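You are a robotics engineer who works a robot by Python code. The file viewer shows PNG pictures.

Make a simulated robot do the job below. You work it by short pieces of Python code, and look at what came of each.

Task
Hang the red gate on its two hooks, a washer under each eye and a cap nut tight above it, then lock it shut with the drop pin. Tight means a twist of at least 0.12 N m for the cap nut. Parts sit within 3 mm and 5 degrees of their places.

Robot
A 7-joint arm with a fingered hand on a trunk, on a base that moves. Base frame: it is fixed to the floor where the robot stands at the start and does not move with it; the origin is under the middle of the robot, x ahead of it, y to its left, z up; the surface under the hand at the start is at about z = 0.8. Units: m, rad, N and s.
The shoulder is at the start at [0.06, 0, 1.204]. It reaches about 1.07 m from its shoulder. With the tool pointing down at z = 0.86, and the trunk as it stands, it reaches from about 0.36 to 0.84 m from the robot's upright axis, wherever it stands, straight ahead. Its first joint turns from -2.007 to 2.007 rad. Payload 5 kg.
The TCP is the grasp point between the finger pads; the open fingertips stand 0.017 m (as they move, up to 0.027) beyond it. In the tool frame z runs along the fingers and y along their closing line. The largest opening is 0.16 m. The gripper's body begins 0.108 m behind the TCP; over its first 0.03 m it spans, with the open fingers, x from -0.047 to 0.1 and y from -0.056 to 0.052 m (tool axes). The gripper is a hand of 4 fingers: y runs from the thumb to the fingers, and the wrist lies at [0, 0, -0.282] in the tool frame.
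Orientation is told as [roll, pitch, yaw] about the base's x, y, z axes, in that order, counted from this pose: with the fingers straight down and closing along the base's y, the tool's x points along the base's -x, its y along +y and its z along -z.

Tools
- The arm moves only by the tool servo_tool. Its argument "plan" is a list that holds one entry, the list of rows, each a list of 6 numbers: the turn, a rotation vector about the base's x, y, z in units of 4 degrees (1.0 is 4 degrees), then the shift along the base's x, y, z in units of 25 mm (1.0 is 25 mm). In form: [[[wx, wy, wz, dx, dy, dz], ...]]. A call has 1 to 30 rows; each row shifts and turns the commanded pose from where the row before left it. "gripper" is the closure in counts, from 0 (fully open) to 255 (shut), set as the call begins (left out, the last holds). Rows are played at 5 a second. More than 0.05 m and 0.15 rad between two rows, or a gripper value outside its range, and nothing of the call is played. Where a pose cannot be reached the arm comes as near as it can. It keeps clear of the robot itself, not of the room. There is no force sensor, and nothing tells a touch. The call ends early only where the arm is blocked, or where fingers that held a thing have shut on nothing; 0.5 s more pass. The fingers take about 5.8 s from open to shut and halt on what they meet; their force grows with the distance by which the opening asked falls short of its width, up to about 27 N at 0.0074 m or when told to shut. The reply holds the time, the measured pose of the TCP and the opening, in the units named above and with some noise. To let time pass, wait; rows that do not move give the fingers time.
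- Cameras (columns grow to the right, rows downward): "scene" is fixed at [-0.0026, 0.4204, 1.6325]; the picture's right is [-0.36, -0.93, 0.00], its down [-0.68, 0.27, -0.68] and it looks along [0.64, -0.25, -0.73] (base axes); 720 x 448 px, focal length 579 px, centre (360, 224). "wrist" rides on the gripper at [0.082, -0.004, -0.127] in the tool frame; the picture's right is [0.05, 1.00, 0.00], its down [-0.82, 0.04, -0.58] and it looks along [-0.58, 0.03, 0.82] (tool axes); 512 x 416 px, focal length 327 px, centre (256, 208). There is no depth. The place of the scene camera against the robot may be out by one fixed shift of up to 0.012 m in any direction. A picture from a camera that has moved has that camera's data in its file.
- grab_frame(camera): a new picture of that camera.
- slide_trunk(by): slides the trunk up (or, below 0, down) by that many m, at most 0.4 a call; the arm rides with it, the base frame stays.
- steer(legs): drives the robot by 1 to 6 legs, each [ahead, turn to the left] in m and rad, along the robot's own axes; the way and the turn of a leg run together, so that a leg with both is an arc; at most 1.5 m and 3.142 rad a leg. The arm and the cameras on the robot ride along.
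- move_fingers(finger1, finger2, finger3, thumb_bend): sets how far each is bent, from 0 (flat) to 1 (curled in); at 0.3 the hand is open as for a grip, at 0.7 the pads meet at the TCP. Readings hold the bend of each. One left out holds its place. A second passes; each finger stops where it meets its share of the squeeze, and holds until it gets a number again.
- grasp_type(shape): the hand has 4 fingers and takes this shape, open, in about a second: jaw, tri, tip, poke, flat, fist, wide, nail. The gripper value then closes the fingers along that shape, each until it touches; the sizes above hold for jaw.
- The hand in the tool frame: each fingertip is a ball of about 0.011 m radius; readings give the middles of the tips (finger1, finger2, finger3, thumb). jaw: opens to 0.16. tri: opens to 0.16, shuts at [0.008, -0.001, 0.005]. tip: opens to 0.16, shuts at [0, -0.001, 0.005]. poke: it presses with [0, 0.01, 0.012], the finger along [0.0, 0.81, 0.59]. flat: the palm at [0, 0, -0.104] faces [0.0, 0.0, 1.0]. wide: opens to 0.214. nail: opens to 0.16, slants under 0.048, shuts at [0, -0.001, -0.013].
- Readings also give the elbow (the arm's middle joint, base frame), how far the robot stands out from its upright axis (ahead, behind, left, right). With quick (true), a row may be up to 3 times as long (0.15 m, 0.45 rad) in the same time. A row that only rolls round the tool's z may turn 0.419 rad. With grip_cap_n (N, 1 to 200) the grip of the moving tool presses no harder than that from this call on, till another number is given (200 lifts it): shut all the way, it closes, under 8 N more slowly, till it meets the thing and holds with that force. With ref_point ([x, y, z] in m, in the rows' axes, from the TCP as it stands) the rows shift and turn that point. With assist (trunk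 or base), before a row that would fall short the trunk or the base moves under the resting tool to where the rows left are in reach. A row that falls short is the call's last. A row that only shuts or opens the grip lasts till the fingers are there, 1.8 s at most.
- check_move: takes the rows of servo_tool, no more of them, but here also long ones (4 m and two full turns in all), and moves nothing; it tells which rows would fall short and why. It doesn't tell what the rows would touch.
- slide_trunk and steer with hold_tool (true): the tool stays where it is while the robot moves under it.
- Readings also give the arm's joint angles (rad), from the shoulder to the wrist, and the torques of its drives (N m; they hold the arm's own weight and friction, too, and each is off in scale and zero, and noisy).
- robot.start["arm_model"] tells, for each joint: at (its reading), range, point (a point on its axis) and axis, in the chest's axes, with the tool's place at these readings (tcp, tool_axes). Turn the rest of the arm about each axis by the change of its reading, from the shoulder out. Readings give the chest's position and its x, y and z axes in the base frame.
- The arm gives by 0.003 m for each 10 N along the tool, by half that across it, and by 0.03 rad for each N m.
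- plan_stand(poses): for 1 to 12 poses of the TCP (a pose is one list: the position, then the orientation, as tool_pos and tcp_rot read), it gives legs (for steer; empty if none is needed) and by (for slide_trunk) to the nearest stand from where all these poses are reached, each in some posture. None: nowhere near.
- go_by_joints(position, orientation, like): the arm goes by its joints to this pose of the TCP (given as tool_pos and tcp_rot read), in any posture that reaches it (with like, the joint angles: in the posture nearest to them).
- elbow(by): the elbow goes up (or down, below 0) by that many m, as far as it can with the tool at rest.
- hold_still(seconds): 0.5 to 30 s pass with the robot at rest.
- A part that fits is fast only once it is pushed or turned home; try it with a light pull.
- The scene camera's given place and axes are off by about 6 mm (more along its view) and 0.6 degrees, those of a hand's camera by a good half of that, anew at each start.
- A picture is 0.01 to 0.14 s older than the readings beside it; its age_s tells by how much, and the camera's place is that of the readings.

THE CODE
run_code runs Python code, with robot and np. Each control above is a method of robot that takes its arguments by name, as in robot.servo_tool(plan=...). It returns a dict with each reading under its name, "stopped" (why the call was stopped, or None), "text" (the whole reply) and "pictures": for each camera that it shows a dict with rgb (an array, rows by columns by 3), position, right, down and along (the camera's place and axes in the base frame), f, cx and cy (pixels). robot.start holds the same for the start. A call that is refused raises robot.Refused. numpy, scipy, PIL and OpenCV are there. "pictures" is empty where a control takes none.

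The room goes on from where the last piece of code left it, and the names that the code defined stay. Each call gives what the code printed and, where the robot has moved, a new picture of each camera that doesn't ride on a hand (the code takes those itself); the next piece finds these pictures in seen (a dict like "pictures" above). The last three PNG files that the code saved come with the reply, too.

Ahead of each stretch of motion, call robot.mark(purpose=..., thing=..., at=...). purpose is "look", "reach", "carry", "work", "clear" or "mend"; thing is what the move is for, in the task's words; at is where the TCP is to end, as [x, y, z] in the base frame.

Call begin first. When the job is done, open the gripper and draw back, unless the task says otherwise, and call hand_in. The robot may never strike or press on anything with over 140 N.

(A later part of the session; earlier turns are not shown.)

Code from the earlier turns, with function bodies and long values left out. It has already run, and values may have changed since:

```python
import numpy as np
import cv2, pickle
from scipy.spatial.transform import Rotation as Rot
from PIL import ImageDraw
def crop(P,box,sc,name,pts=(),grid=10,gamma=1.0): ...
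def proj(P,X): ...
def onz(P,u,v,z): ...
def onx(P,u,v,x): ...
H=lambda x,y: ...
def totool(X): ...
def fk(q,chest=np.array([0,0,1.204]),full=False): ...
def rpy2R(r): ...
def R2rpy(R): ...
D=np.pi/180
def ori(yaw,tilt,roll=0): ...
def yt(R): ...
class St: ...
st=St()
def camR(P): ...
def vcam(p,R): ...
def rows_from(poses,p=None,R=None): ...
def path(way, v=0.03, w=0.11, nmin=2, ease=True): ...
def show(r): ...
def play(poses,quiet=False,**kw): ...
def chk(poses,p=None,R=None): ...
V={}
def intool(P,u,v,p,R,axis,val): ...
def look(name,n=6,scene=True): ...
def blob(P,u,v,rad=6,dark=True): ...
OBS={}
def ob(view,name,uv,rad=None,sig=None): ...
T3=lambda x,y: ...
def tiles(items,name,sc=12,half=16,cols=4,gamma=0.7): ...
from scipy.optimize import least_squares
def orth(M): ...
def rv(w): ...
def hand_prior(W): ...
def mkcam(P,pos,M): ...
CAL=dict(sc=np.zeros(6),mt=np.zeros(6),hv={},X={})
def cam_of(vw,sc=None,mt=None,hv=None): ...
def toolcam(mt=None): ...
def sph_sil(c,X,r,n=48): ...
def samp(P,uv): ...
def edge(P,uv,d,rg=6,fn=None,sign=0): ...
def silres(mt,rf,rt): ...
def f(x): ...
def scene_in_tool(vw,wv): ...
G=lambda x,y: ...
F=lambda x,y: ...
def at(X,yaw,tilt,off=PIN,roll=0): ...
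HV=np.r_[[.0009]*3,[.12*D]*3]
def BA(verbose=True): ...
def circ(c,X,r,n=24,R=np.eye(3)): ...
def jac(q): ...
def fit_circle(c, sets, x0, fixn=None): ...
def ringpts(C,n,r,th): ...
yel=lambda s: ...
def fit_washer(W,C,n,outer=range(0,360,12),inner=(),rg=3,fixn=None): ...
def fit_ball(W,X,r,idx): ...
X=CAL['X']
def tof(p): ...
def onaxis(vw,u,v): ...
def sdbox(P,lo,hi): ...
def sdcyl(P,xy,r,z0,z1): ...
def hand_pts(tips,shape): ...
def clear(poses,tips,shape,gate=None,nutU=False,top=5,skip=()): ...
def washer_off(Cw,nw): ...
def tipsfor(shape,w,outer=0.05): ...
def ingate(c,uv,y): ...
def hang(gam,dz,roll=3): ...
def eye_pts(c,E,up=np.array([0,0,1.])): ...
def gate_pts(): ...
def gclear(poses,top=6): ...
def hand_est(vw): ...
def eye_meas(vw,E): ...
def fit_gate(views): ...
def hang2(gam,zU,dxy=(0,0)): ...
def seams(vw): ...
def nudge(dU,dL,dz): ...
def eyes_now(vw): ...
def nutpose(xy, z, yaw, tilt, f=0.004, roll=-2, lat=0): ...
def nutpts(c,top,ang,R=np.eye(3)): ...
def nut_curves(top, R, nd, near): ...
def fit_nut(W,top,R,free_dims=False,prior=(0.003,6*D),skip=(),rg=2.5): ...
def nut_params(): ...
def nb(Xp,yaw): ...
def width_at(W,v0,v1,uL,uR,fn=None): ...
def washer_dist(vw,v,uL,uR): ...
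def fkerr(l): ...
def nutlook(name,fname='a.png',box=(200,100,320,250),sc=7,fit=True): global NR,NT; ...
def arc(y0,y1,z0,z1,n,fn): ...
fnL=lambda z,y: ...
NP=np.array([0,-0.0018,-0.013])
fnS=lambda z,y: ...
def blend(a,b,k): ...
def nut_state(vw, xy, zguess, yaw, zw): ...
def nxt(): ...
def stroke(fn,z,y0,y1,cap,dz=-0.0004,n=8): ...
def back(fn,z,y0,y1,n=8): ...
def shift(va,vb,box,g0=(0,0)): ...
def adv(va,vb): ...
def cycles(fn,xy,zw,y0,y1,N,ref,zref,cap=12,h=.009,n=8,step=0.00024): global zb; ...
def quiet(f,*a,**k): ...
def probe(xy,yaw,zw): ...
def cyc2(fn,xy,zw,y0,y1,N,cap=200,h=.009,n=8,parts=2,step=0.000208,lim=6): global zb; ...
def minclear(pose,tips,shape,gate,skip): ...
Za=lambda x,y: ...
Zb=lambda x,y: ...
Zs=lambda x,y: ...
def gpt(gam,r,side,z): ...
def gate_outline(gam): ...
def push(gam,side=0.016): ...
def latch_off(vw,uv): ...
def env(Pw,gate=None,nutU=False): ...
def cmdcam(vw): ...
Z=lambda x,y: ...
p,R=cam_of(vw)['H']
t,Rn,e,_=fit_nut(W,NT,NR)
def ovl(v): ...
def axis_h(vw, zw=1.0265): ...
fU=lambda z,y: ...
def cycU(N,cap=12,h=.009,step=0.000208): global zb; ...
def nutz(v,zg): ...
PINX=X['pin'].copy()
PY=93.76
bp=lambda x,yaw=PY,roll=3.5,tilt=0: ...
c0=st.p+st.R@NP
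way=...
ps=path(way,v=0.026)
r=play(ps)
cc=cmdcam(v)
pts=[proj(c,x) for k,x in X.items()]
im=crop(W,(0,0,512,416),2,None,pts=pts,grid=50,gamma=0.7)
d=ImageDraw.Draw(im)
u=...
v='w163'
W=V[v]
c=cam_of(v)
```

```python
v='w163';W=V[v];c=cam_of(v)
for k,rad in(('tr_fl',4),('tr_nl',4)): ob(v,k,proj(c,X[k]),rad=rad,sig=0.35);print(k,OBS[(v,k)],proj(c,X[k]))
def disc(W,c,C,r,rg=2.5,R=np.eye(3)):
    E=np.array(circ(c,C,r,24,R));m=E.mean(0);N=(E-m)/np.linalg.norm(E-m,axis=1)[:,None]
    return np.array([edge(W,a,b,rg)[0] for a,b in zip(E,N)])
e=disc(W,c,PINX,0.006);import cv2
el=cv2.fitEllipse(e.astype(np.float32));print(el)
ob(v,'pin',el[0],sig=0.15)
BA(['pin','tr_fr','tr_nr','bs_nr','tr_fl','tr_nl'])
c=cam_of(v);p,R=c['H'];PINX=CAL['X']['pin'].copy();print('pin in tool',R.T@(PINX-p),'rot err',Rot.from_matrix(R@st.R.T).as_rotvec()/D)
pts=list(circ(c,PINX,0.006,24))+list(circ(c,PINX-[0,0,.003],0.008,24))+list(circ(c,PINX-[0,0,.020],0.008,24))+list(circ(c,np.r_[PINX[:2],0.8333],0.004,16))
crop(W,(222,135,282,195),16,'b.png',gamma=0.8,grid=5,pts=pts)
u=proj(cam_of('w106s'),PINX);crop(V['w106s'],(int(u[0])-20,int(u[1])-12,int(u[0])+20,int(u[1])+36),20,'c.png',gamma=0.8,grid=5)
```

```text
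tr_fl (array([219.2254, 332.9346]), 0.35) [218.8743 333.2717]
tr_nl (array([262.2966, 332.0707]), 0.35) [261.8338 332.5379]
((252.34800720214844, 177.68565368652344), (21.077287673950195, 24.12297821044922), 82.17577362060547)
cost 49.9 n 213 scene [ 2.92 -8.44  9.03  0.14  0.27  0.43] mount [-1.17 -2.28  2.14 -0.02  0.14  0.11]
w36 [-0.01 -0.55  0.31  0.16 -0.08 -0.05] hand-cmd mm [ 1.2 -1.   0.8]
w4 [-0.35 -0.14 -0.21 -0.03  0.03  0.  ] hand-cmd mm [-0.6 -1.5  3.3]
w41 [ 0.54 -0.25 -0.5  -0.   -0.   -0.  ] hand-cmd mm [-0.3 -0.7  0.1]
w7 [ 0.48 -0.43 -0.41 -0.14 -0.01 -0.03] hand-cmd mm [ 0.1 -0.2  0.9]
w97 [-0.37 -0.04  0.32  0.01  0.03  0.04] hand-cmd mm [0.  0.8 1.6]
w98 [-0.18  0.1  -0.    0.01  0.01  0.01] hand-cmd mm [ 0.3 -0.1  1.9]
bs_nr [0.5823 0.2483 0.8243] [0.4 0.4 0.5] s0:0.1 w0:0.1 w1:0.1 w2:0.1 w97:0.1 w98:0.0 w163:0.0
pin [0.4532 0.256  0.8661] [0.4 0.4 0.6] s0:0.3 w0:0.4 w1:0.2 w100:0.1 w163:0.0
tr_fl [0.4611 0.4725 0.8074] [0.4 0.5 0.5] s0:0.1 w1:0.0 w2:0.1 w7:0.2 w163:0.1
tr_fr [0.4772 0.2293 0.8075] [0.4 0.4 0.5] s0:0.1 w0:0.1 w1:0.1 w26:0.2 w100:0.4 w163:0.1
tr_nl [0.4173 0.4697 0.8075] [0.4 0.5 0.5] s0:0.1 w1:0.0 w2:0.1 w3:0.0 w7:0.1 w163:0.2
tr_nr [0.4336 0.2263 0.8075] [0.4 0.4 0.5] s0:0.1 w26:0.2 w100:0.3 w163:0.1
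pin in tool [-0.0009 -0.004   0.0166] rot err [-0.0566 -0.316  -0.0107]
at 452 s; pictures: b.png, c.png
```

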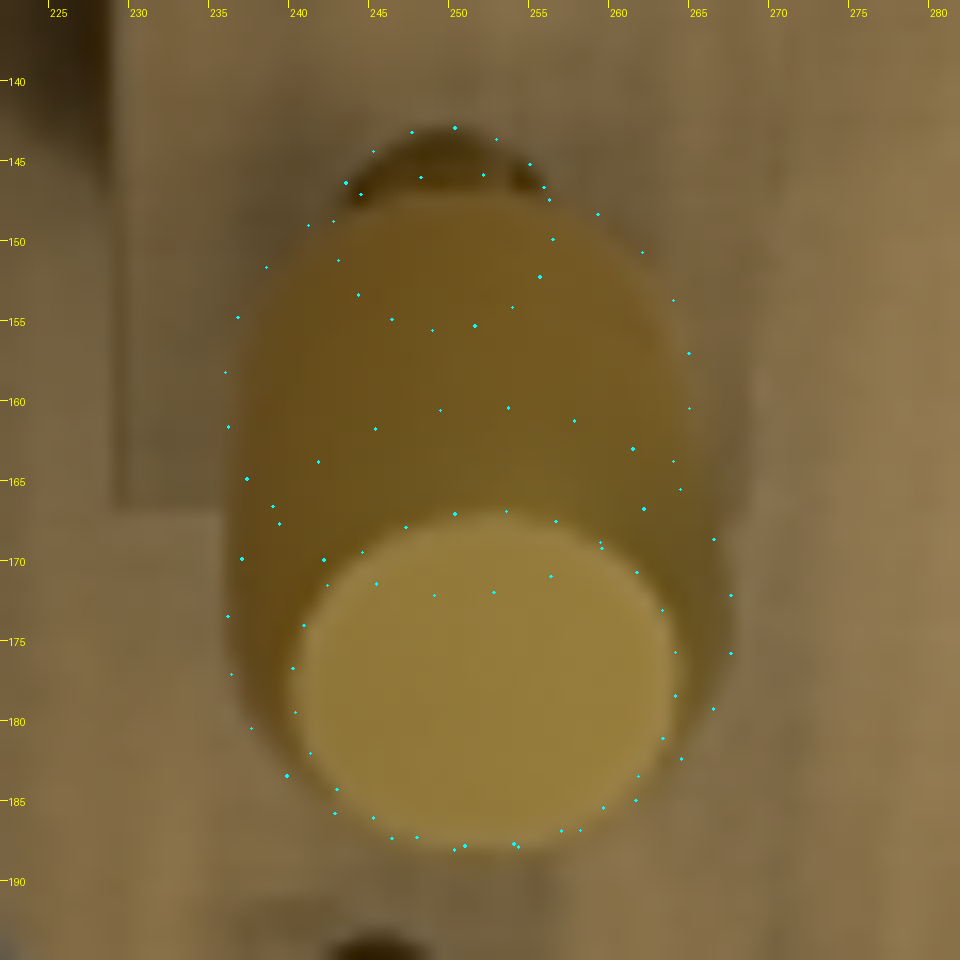

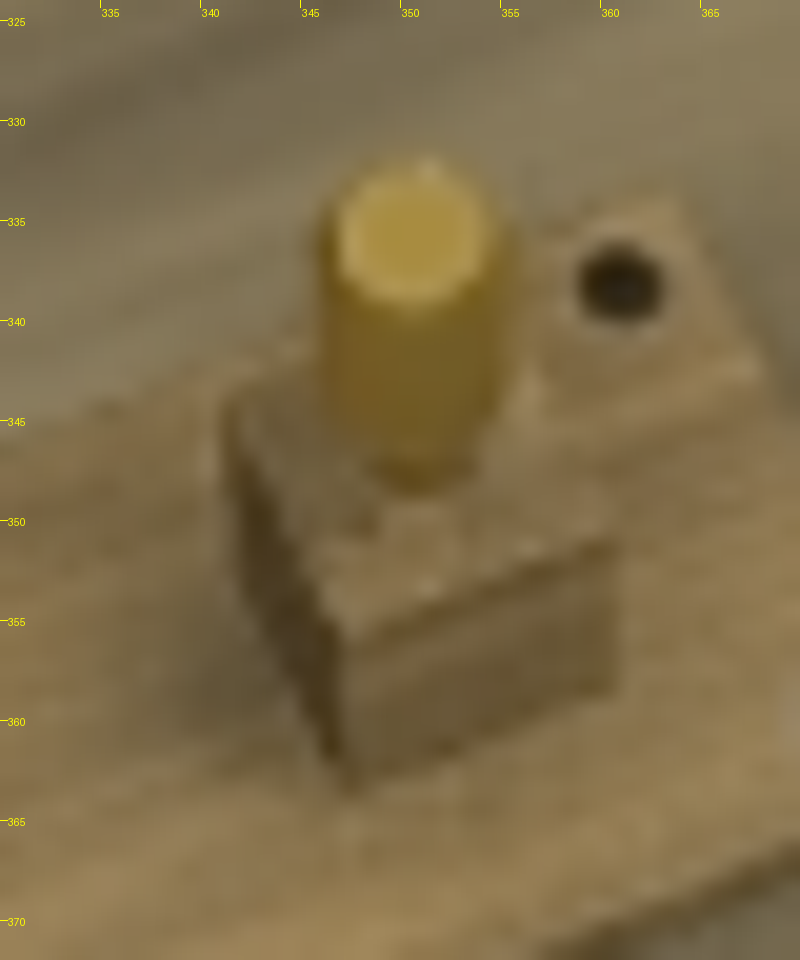

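```python
tc=toolcam()
st.p=cam_of('w163')['H'][0].copy()
NP=np.array([0,-0.0015,-0.013])
bp=lambda x,yaw=PY,roll=3.7,tilt=0:at(x,yaw,tilt,off=NP,roll=roll)
tgt=PINX+[0,0,-0.009]
ps=path([bp(PINX+[0,0,0.015]),bp(tgt)],v=0.009)
r=play(ps)
v=nxt();W=look(v,n=8);print(fkerr(st.log[-1]),r['fingertips'])
c=cam_of(v)
for k,rad,sg in(('tr_fr',8,None),('tr_nr',8,None),('tr_fl',4,.35),('tr_nl',4,.35)): ob(v,k,proj(c,X[k]),rad=rad,sig=sg);print(k,OBS[(v,k)],proj(c,X[k]))
e=disc(W,c,PINX,0.006,rg=3.5);el=cv2.fitEllipse(e.astype(np.float32));print(el,proj(c,PINX))
ob(v,'pin',el[0],sig=0.2)
quiet(BA,False)
c=cam_of(v);p,R=c['H'];PINX=CAL['X']['pin'].copy();print('pin top in tool',R.T@(PINX-p),'grip pt in tool',R.T@(PINX-[0,0,.009]-p),'hand-cmd',p-st.p,'rot err',Rot.from_matrix(R@st.R.T).as_rotvec()/D)
pts=list(circ(c,PINX,0.006,24))+list(circ(c,PINX-[0,0,.003],0.008,24))+list(circ(c,PINX-[0,0,.019],0.008,24))+[proj(toolcam(),t) for t in W['tips'][[1,3]]]+[proj(c,PINX-[0,0,.009])]
crop(W,(176,140,346,260),7,'b.png',gamma=0.7,pts=pts)
```

```text
t 453.2 stopped None pos [0.4503, 0.2576, 0.8414] err mm [-0.6  1.8 -2.8] ytr [93.79  0.17  3.61] w 0.0298
w164 cam in tool [ 0.0837 -0.0046 -0.1284] drot deg [-0.0069  0.0523 -0.0494]
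[ 0.1  0.7 -0.8] [[0.0301, 0.1226, -0.0126], [0.0005, 0.0245, -0.0122], [-0.03, 0.1238, -0.0149], [-0.0001, -0.0275, -0.0144]]
tr_fr (array([207.5196, 105.9215]), 0.15) [208.4029 105.1075]
tr_nr (array([296.5679, 108.4073]), 0.15) [297.6818 107.5173]
tr_fl (array([217.5602, 370.2762]), 0.35) [217.7379 370.8054]
tr_nl (array([265.4548, 368.4864]), 0.35) [265.5149 369.2323]
((259.0225830078125, 225.8356475830078), (24.57903480529785, 30.3621768951416), 80.89579772949219) [259.5507 226.4034]
pin top in tool [-0.0001 -0.001  -0.0231] grip pt in tool [-0.     -0.0016 -0.0141] hand-cmd [-0.0003  0.0002 -0.0016] rot err [0.1383 0.0079 0.013 ]
at 453 s; pictures: scene, b.png
```

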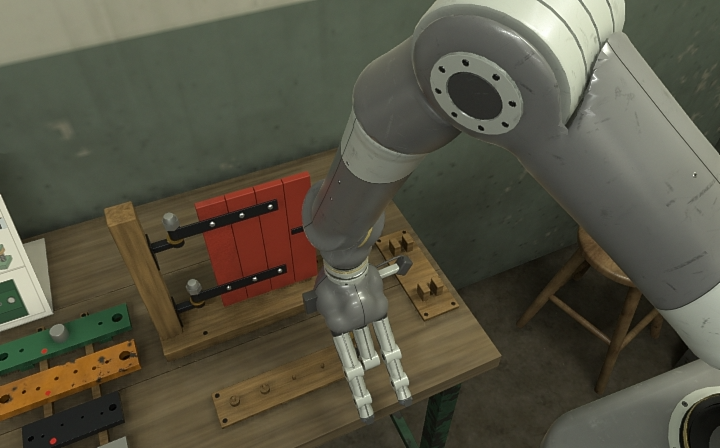

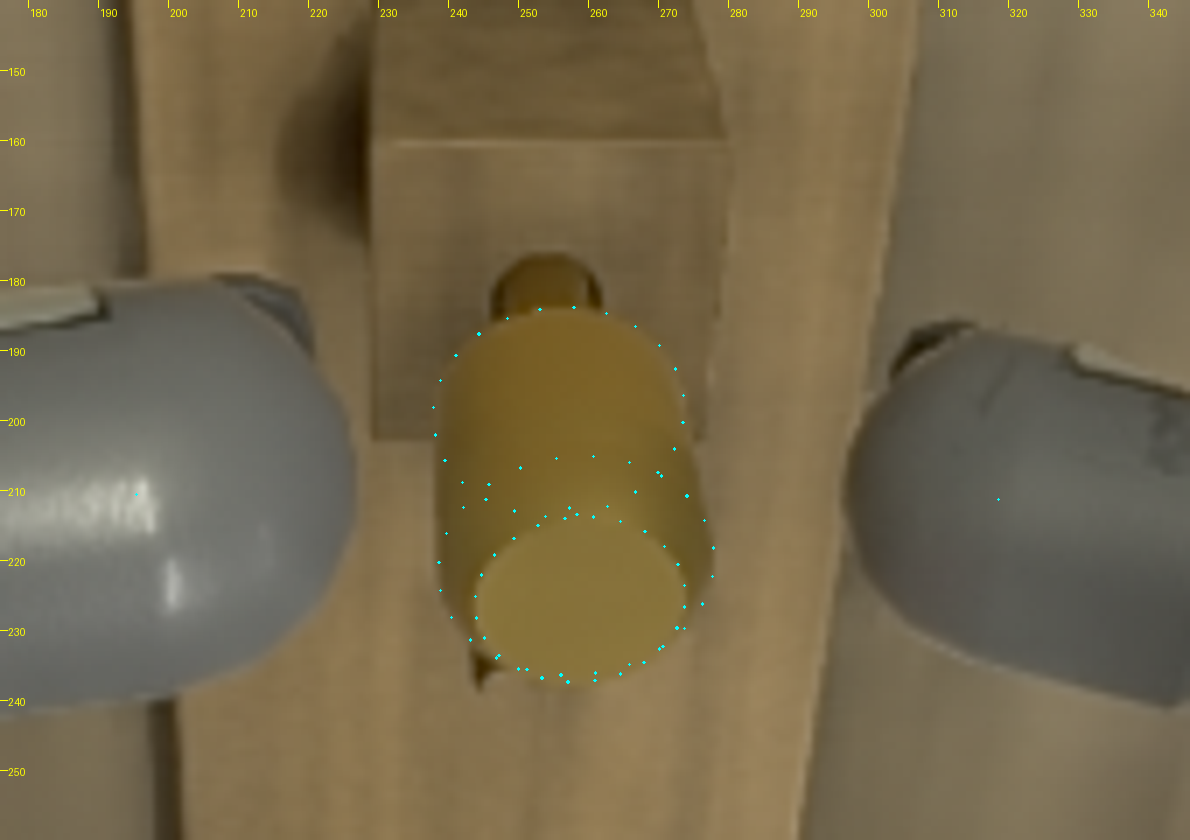

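```python
st.p=st.p+[-0.0002,0.0002,-0.0012]
r=play([(st.p,st.R)],gripper=255,grip_cap_n=7);print(r['fingertips'],r['bend'])
if r['grip_width']>0.017:
    r=play([(st.p,st.R)]*2);print(r['fingertips'])
v=nxt();W=look(v,n=6,scene=False)
crop(W,(176,140,346,260),6,'a.png',gamma=0.7)
if 0.008<r['grip_width']<0.017:
    KP=CAL['X']['keep'].copy()
    robot.mark(purpose='carry',thing='drop pin',at=list(map(float,bp([KP[0],KP[1],0.983])[0])))
    r=play(path([(st.p+[0,0,0.048],st.R)],v=0.009));print(r['fingertips'],r['joint torques'],fkerr(st.log[-1]))
    v=nxt();W=look(v,n=8)
    crop(W,(176,110,346,260),6,'b.png',gamma=0.7)
    crop(V[v+'s'],(300,270,430,400),7,'c.png',gamma=0.7)
```

```text
t 454.9 stopped None pos [0.4507, 0.2576, 0.8413] err mm [ 0.   1.6 -1.7] ytr [93.79  0.06  3.67] w 0.0114
[[0.03, 0.1108, -0.0035], [-0.0004, 0.0143, -0.0117], [-0.0311, 0.1099, -0.0041], [-0.0002, -0.0195, -0.014]] [0.13, 0.73, 0.14, 0.57]
w165 cam in tool [ 0.084  -0.0044 -0.1282] drot deg [ 0.0396 -0.0552 -0.0217]
t 456.7 stopped None pos [0.4515, 0.2563, 0.8919] err mm [0.8 0.3 0.9] ytr [93.79  0.17  3.55] w 0.011
[[0.0303, 0.1082, -0.0008], [-0.0004, 0.0143, -0.0117], [-0.0297, 0.0953, 0.0036], [-0.0002, -0.0195, -0.014]] [-1.02, -21.87, -3.51, -7.36, 0.11, -0.26, 0.21] [ 1.4 -2.   1.2]
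w166 cam in tool [ 0.0828 -0.0032 -0.1261] drot deg [-0.1306  0.023  -0.0421]
at 457 s; pictures: scene, a.png, b.png, c.png
```

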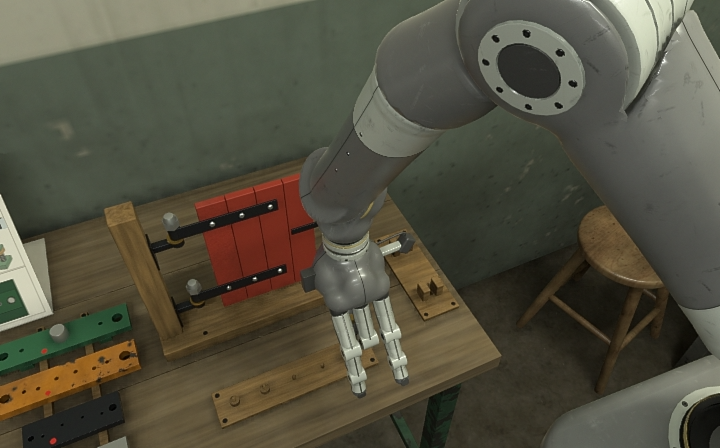

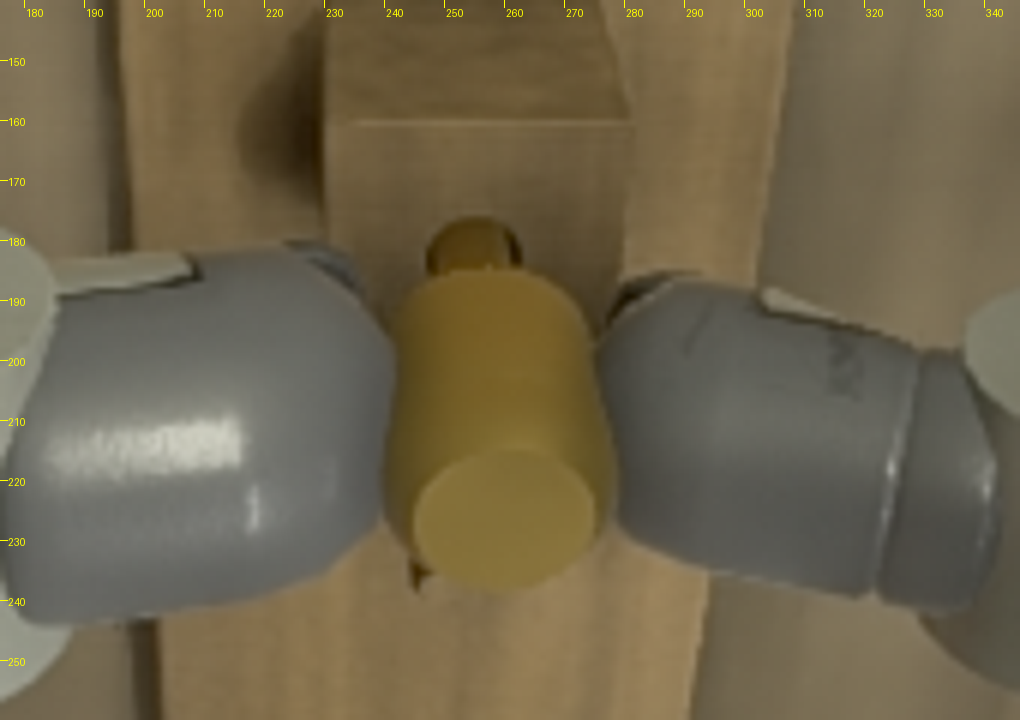

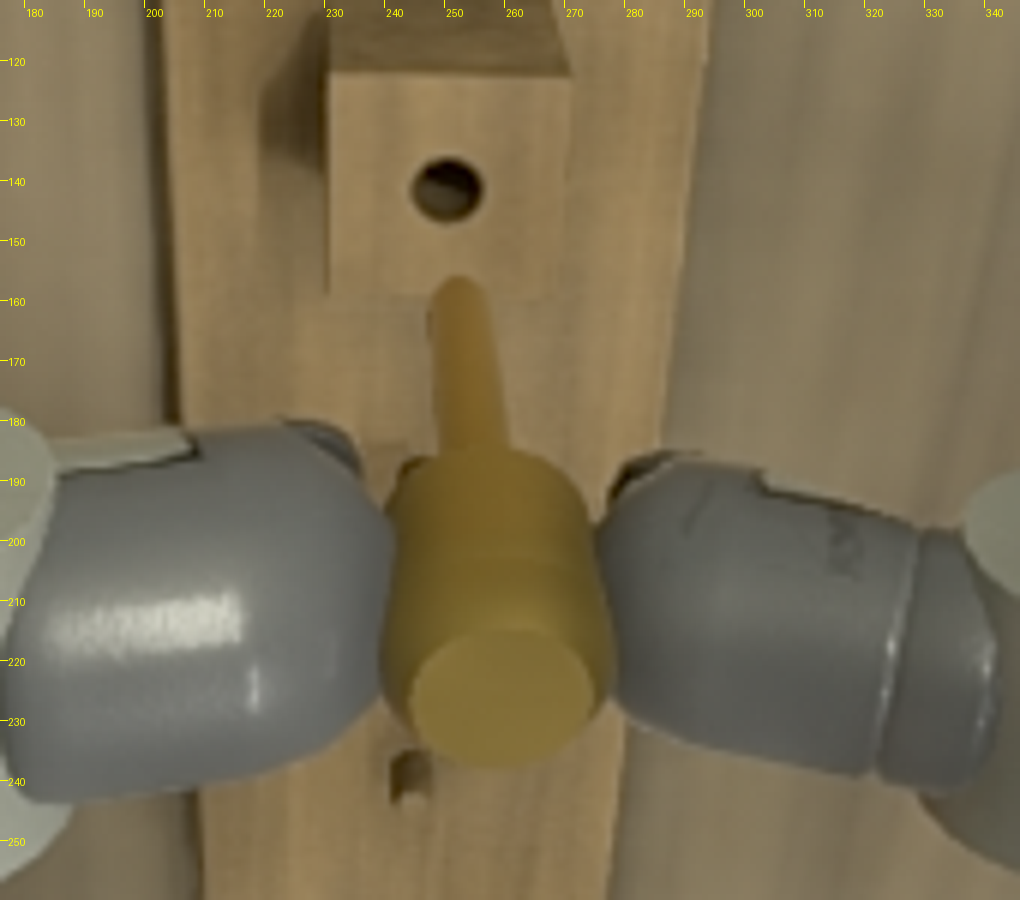

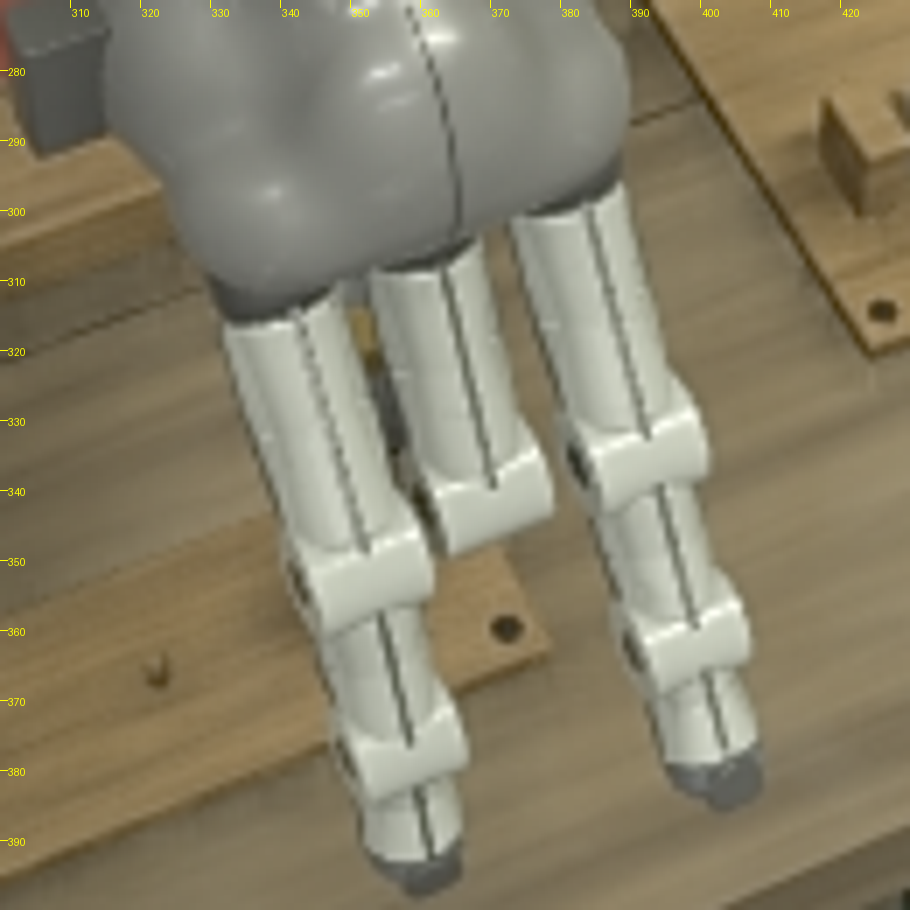

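```python
tc=toolcam()
def pin_curves(top,ax,L):
    # ax points from the head to the tip (tool frame)
    cam=tc['position'];e1=(cam-top)-ax*((cam-top)@ax);e1/=np.linalg.norm(e1);e2=np.cross(ax,e1)
    ring=lambda s,r,a:top+ax*s+r*(np.outer(np.cos(a*D),e1)+np.outer(np.sin(a*D),e2))
    C={'top':ring(0,.006,np.arange(0,360,15.)),'rim':ring(.019,.008,np.r_[-65,-55,-45,-35,35,45,55,65.]),'tip':ring(L,.002,np.linspace(-40,40,5))}
    for sg in(-1,1): C['sh%d'%sg]=np.array([top+ax*s+sg*.003*e2 for s in np.linspace(.035,.052,7)])
    return C
def fit_pin(W,top,ax,L,freeL=False,prior=(0.001,3*D),skip=(),rg=2.5):
    top0,ax0=np.array(top),np.array(ax)
    un=lambda x:(top0+x[:3],rv([x[3],x[4],0])@ax0,L+(x[5] if freeL else 0))
    x=np.zeros(6)
    for it in range(3):
        E={}
        for k,cv in pin_curves(*un(x)).items():
            if k in skip: continue
            uv=proj(tc,cv);T=(np.roll(uv,-1,0)-np.roll(uv,1,0)) if k=='top' else np.gradient(uv,axis=0);N=np.c_[T[:,1],-T[:,0]];N/=np.linalg.norm(N,axis=1)[:,None]
            e=[edge(W,a,n,rg if it==0 else 1.5) for a,n in zip(uv,N)];E[k]=(np.array([a for a,g in e]),N,np.clip(np.array([g for a,g in e])/10,0.1,1))
        def f(x):
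            cv=pin_curves(*un(x));return np.concatenate([((proj(tc,cv[k])-e)*N).sum(1)*w/0.25 for k,(e,N,w) in E.items()]+[x[:3]/prior[0],x[3:5]/prior[1],x[5:]/0.005])
        s=least_squares(f,x,x_scale=1e-3,loss='cauchy',f_scale=1.5);x=s.x
    t,a,l=un(x);print('pin top',t,'axis',a,'tilt %.1f roll %.1f'%(np.arctan2(a[0],a[2])/D,-np.arcsin(a[1])/D),'L %.4f'%l,'tip',t+a*l,'rms %.2f'%(np.std(s.fun)*.25))
    return t,a,l,np.concatenate([e for e,N,w in E.values()])
W=V['w166'];Rh=cam_of('w166')['H'][1]
PT,PA,PL,e=fit_pin(W,[-0.0002,-0.0008,-0.023],Rh.T@[0,0,-1.],0.0593,freeL=True,prior=(0.0005,0.5*D))
crop(W,(216,140,296,250),10,'a.png',gamma=0.7,pts=np.concatenate([proj(tc,c) for c in pin_curves(PT,PA,PL).values()]))
PTIP=PT+PA*PL
tp=lambda x,yaw=PY:at(x,yaw,0,off=PTIP,roll=3.7)
LE=gpt(1.1,0.2235,0,0.974); print(LE,gpt(0,0.2235,0,0.974),KP)
t0=st.p+st.R@PTIP;print(t0)
way=[tp([0.468,0.248,0.90]),tp([0.52,0.232,0.975]),tp([0.575,0.233,1.002]),tp([LE[0]-0.004,LE[1]-0.002,0.997]),tp(LE+[0,0,0.011])]
ps=path(way,v=0.02);print(len(ps),chk(ps));print(clear(ps,W['tips'],'nail',gate=1.1,top=4));print(np.array([p+R@PTIP for p,R in ps]))
u=proj(cam_of('w106s'),KP);crop(V['w106s'],(int(u[0])-35,int(u[1])-25,int(u[0])+25,int(u[1])+20),18,'c.png',gamma=0.55,grid=5,pts=[proj(cam_of('w106s'),LE),u])
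```

```text
pin top [-0.     -0.0008 -0.0236] axis [ 0.0052 -0.0614  0.9981] tilt 0.3 roll 3.5 L 0.0579 tip [ 0.0003 -0.0043  0.0342] rms 0.24
[0.6103 0.2406 0.974 ] [0.6145 0.2408 0.974 ] [0.6151 0.2407 0.9601]
[0.4528 0.2559 0.8565]
14 every row is in reach
fingertips at the last pose, as now bent (base frame): [[0.504, 0.205, 1.027], [0.596, 0.24, 1.032], [0.512, 0.265, 1.021], [0.63, 0.243, 1.032]]
gate:4.4(f4.kn@7) postR:20.1(f4.2@13) droppin:32.8(f4.2@0) keeper:56.4(f4.kn@2)
[[0.4548 0.2546 0.8642]
 [0.4596 0.2519 0.8792]
 [0.4668 0.2485 0.8972]
 [0.4752 0.2447 0.9148]
 [0.4851 0.2402 0.9325]
 [0.4963 0.236  0.9495]
 [0.5087 0.2329 0.9645]
 [0.5223 0.232  0.9768]
 [0.5387 0.2321 0.9886]
 [0.5573 0.2325 0.9983]
 [0.5763 0.2331 1.002 ]
 [0.598  0.2364 0.9998]
 [0.6082 0.2393 0.9939]
 [0.6103 0.2406 0.985 ]]
at 457 s; pictures: scene, a.png, c.png
```

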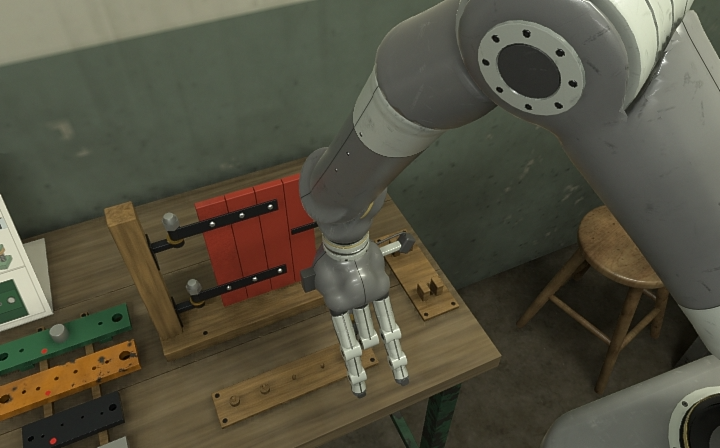

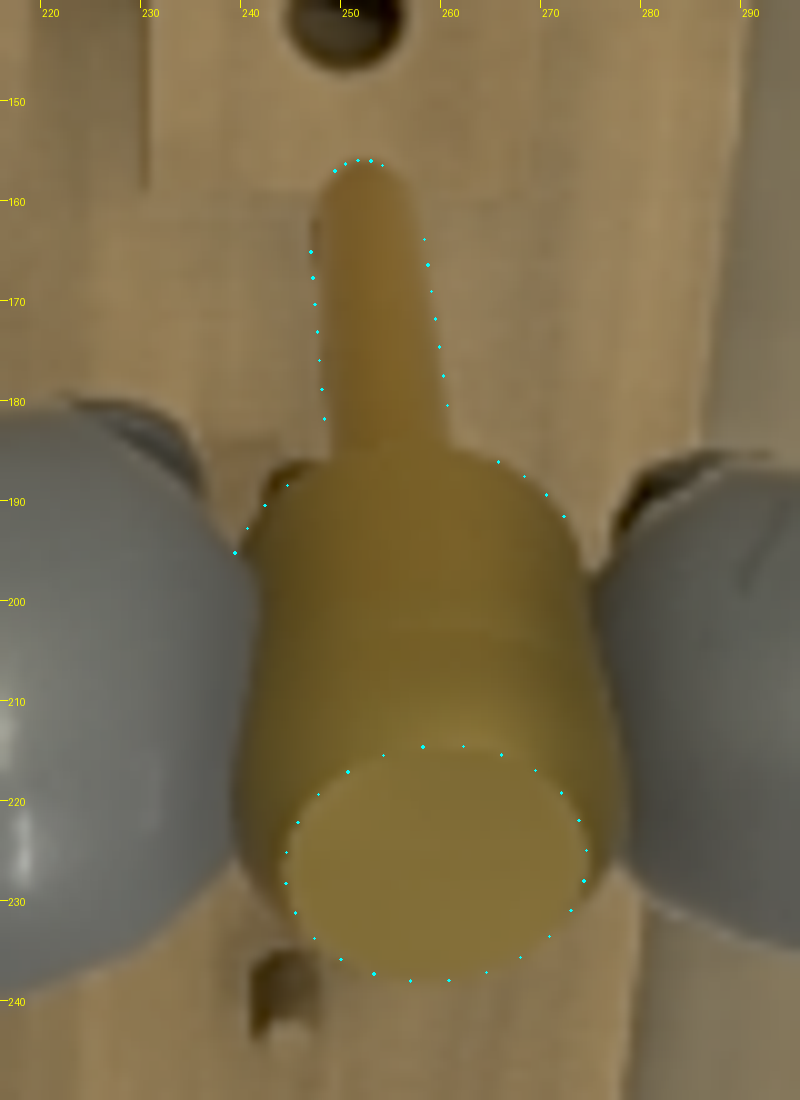

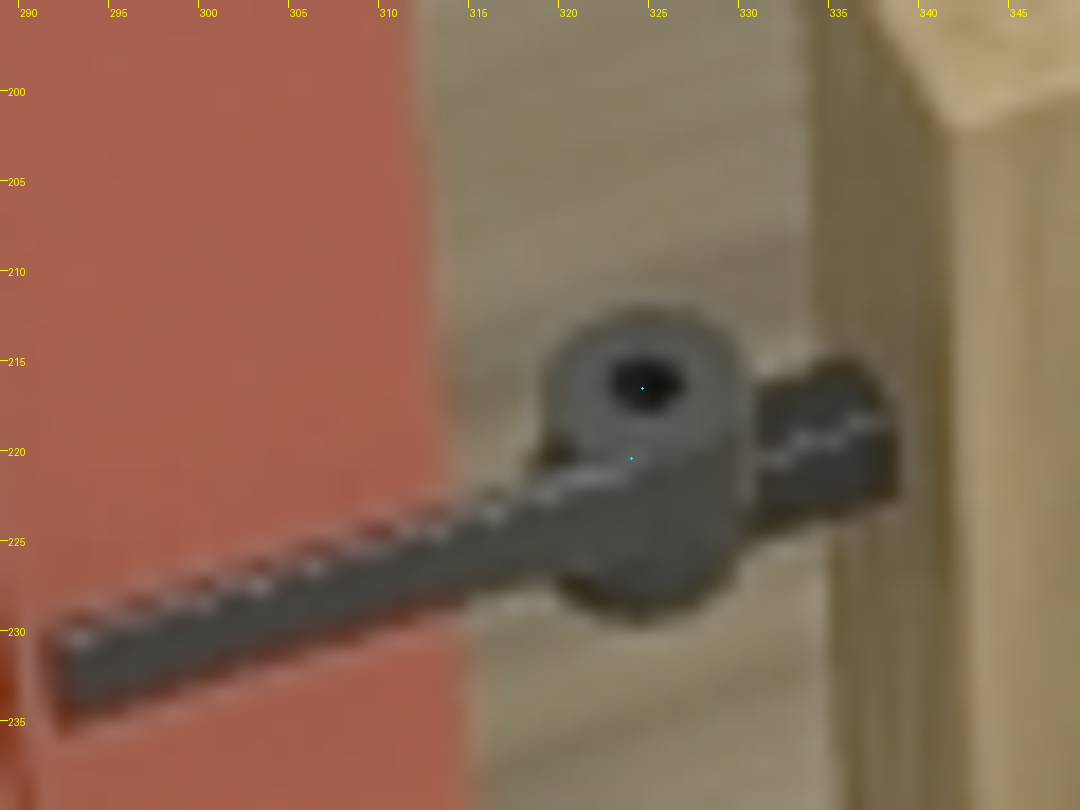

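```python
way=[tp([0.468,0.243,0.90]),tp([0.52,0.223,0.975]),tp([0.575,0.229,1.002]),tp([LE[0]-0.004,LE[1]-0.003,0.997]),tp(LE+[0,0,0.011])]
ps=path(way,v=0.02);dense=path(way,v=0.004);print(clear(dense,W['tips'],'nail',gate=1.1,top=4))
r=play(ps);print(r['fingertips'],r['joint torques'],fkerr(st.log[-1]))
v=nxt();W=look(v,n=10);c=cam_of(v)
t,a,l,e=fit_pin(W,PT,PA,PL)
pts=list(circ(c,LE,0.0035,16))+list(circ(c,LE,0.009,24))+list(circ(c,KP,0.009,24))
crop(W,(206,110,306,250),8,'a.png',gamma=0.55,pts=pts)
pts=[proj(c,x) for k,x in X.items()]
im=crop(W,(0,0,512,416),2,None,pts=pts,grid=50,gamma=0.7);d=ImageDraw.Draw(im)
for k,x in X.items():
    u=proj(c,x)
    if 0<u[0]<512 and 0<u[1]<416: d.text((u[0]*2+4,u[1]*2),k,fill=(0,255,255))
im.save('b.png')
crop(V[v+'s'],(270,140,380,250),8,'c.png',gamma=0.6)
```

```text
gate:7.8(f4.2@63) postR:20.1(f4.2@63) droppin:26.4(f4.2@0) keeper:56.3(f4.0@13)
t 460.0 stopped None pos [0.609, 0.2387, 1.0183] err mm [ 0.9 -2.  -1.1] ytr [93.62  0.17  3.67] w 0.011
[[0.0303, 0.1082, -0.0008], [-0.0004, 0.0143, -0.0117], [-0.0297, 0.0953, 0.0036], [-0.0002, -0.0195, -0.014]] [-1.93, -27.26, -4.83, -10.32, 0.06, -0.08, 0.18] [-1.1 -1.3 -0.4]
w167 cam in tool [ 0.0813 -0.0029 -0.1298] drot deg [-0.1951  0.0508 -0.1277]
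pin top [ 0.0003 -0.0009 -0.0241] axis [ 0.0092 -0.058   0.9983] tilt 0.5 roll 3.3 L 0.0579 tip [ 0.0008 -0.0042  0.0337] rms 0.24
at 460 s; pictures: scene, a.png, b.png, c.png
```

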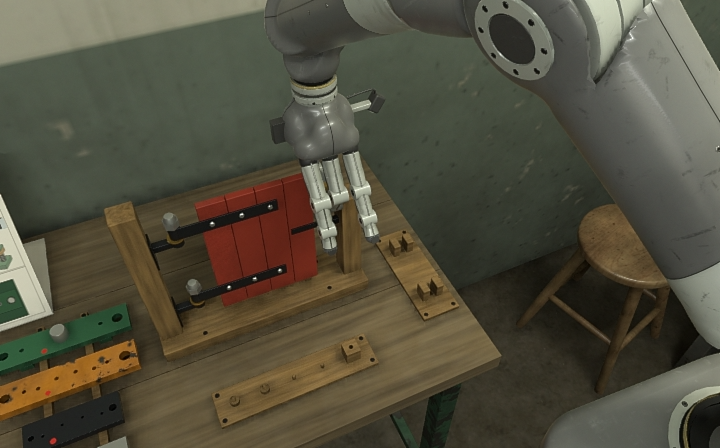

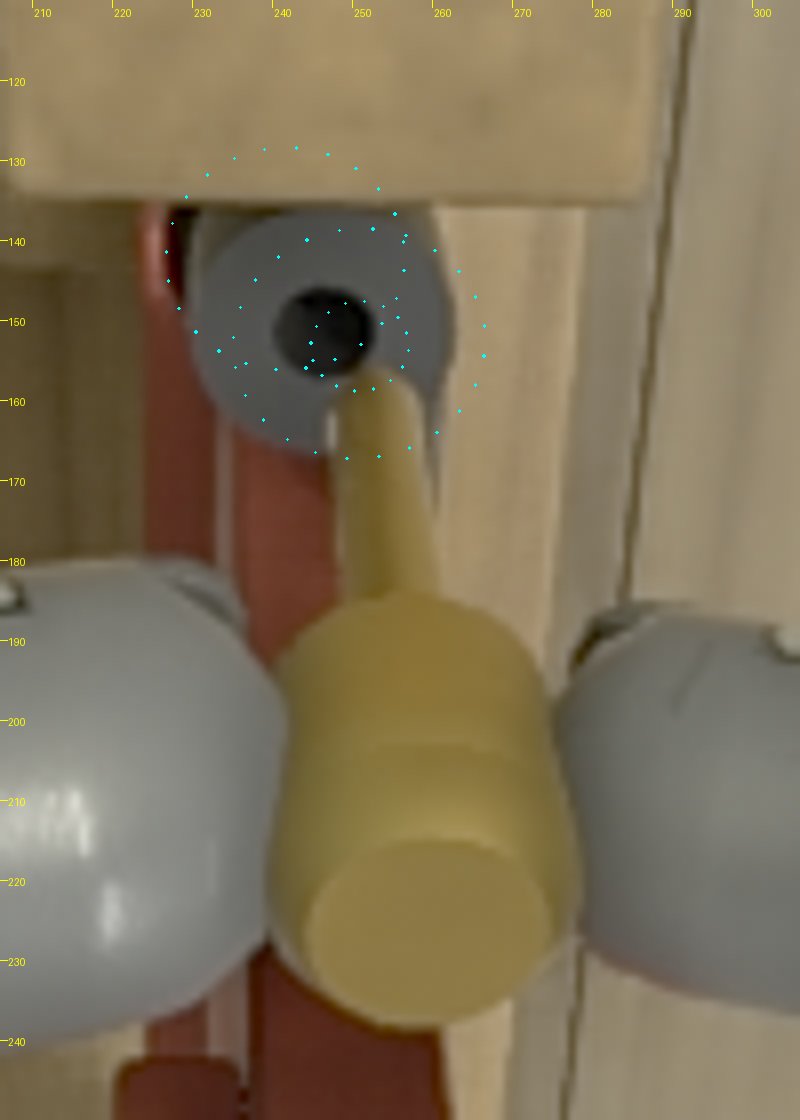

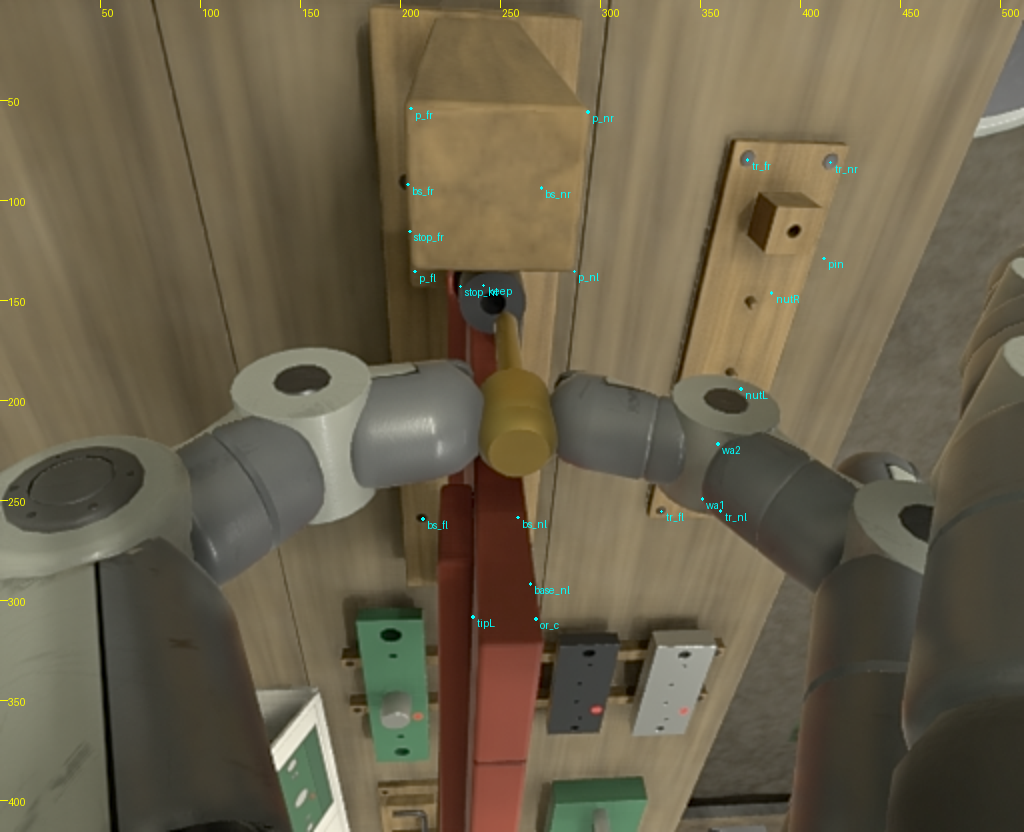

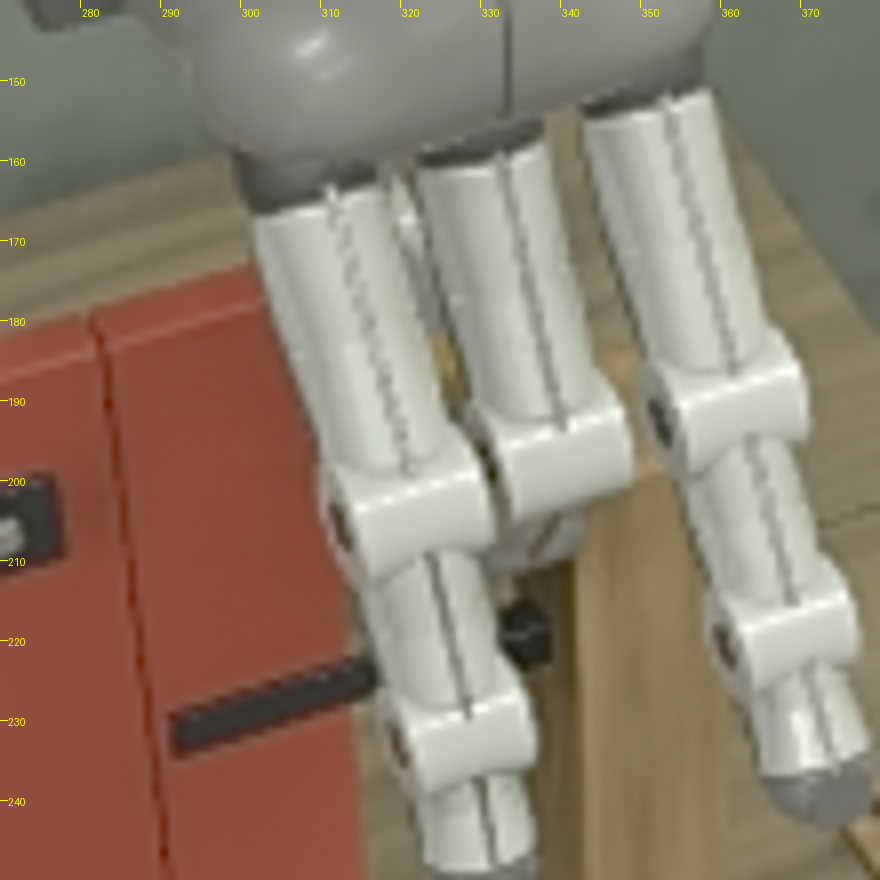

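```python
v='w167';W=V[v];c=cam_of(v)
print('gate shift in scene',shift('w106s','w167s',(255,175,300,235)),shift('w100s','w167s',(255,175,300,235)),'post',shift('w106s','w167s',(170,310,220,360)))
for k,rad,sg in(('tr_fr',5,.25),('tr_nr',5,.25),('tr_fl',3,.4),('bs_fl',3,.3)): ob(v,k,proj(c,X[k]),rad=rad,sig=sg);print(k,OBS[(v,k)],proj(c,X[k]))
def ell(W,uv,a,b,angs,rg=2.5):
    N=np.c_[np.cos(angs*D),np.sin(angs*D)];E=np.array(uv)+N*[a,b]
    e=np.array([edge(W,p,n,rg)[0] for p,n in zip(E,N)])
    s=least_squares(lambda x:(np.linalg.norm((e-x[:2])/[1,b/a],axis=1)-x[2]),[*uv,a],loss='soft_l1',f_scale=.2);return s.x,e
x,e=ell(W,(246.5,151.4),6.2,5.6,np.r_[100:380:15.]);print('hole',x);ob(v,'latch',x[:2],sig=.15)
x2,e2=ell(W,(246.5,151.4),16.3,15,np.r_[100:400:15.]);print('ring',x2)
xs,es=ell(V['w106s'],(324.9,216.3),2.1,1.6,np.r_[0:360:20.],rg=1.2);print(xs);ob('w106s','latch',xs[:2],sig=.2)
quiet(BA,False);c=cam_of(v);p,R=c['H'];LH=CAL['X']['latch'].copy();KP=CAL['X']['keep'].copy()
print('latch',LH,'keep',KP,'hand-cmd',p-st.p,'rot err',Rot.from_matrix(R@st.R.T).as_rotvec()/D)
tc=toolcam();PT,PA,_,e0=fit_pin(W,PT,PA,PL,prior=(0.0003,2*D));PTIP=PT+PA*PL
print('tip',p+R@PTIP,'axis',R@PA,'hole r mm',x[2]/327*((LH-c['position'])@c['along'])*1e3,'ring',x2[2]/327*((LH-c['position'])@c['along'])*1e3)
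for z in(.972,.974,.976): print(onz(c,*x[:2],z),onz(cam_of('w106s'),*xs[:2],z))
pts=list(circ(c,LH,0.0035,16))+list(circ(c,LH,0.0095,24))+list(circ(c,KP,0.0095,24))+[proj(c,np.r_[(p+R@PTIP)[:2],LH[2]])]
crop(W,(216,120,276,180),16,'a.png',gamma=0.4,pts=pts,grid=5)
crop(W,(216,120,276,180),16,'b.png',gamma=0.4,grid=5)
```

```text
gate shift in scene [-0.3932 -0.5193] [-0.3728 -0.494 ] post [0.04   0.0361]
tr_fr (array([373.5133,  79.0995]), 0.25) [373.7907  80.018 ]
tr_nr (array([415.1043,  80.4753]), 0.25) [415.2471  81.3482]
tr_fl (array([330.3506, 255.3517]), 0.4) [330.816  255.7221]
bs_fl (array([210.962 , 258.9402]), 0.3) [211.4196 259.4721]
hole [246.6765 151.6135   6.4097]
ring [246.5618 150.6935  17.1126]
[324.9075 216.3948   2.0533]
latch [0.6119 0.2402 0.973 ] keep [0.6152 0.2407 0.9601] hand-cmd [-0.0007 -0.0017 -0.0004] rot err [ 0.288   0.0508 -0.1183]
pin top [ 0.     -0.0008 -0.0238] axis [ 0.0104 -0.059   0.9982] tilt 0.6 roll 3.4 L 0.0579 tip [ 0.0007 -0.0042  0.034 ] rms 0.24
tip [0.6094 0.2386 0.9848] axis [-0.0057 -0.0057 -1.    ] hole r mm 3.6546107306452473 ring 9.757043533185637
[0.6118 0.2407 0.972 ] [0.6125 0.2397 0.972 ]
[0.612  0.2397 0.974 ] [0.6107 0.2402 0.974 ]
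[0.6121 0.2388 0.976 ] [0.6089 0.2407 0.976 ]
at 460 s; pictures: a.png, b.png
```

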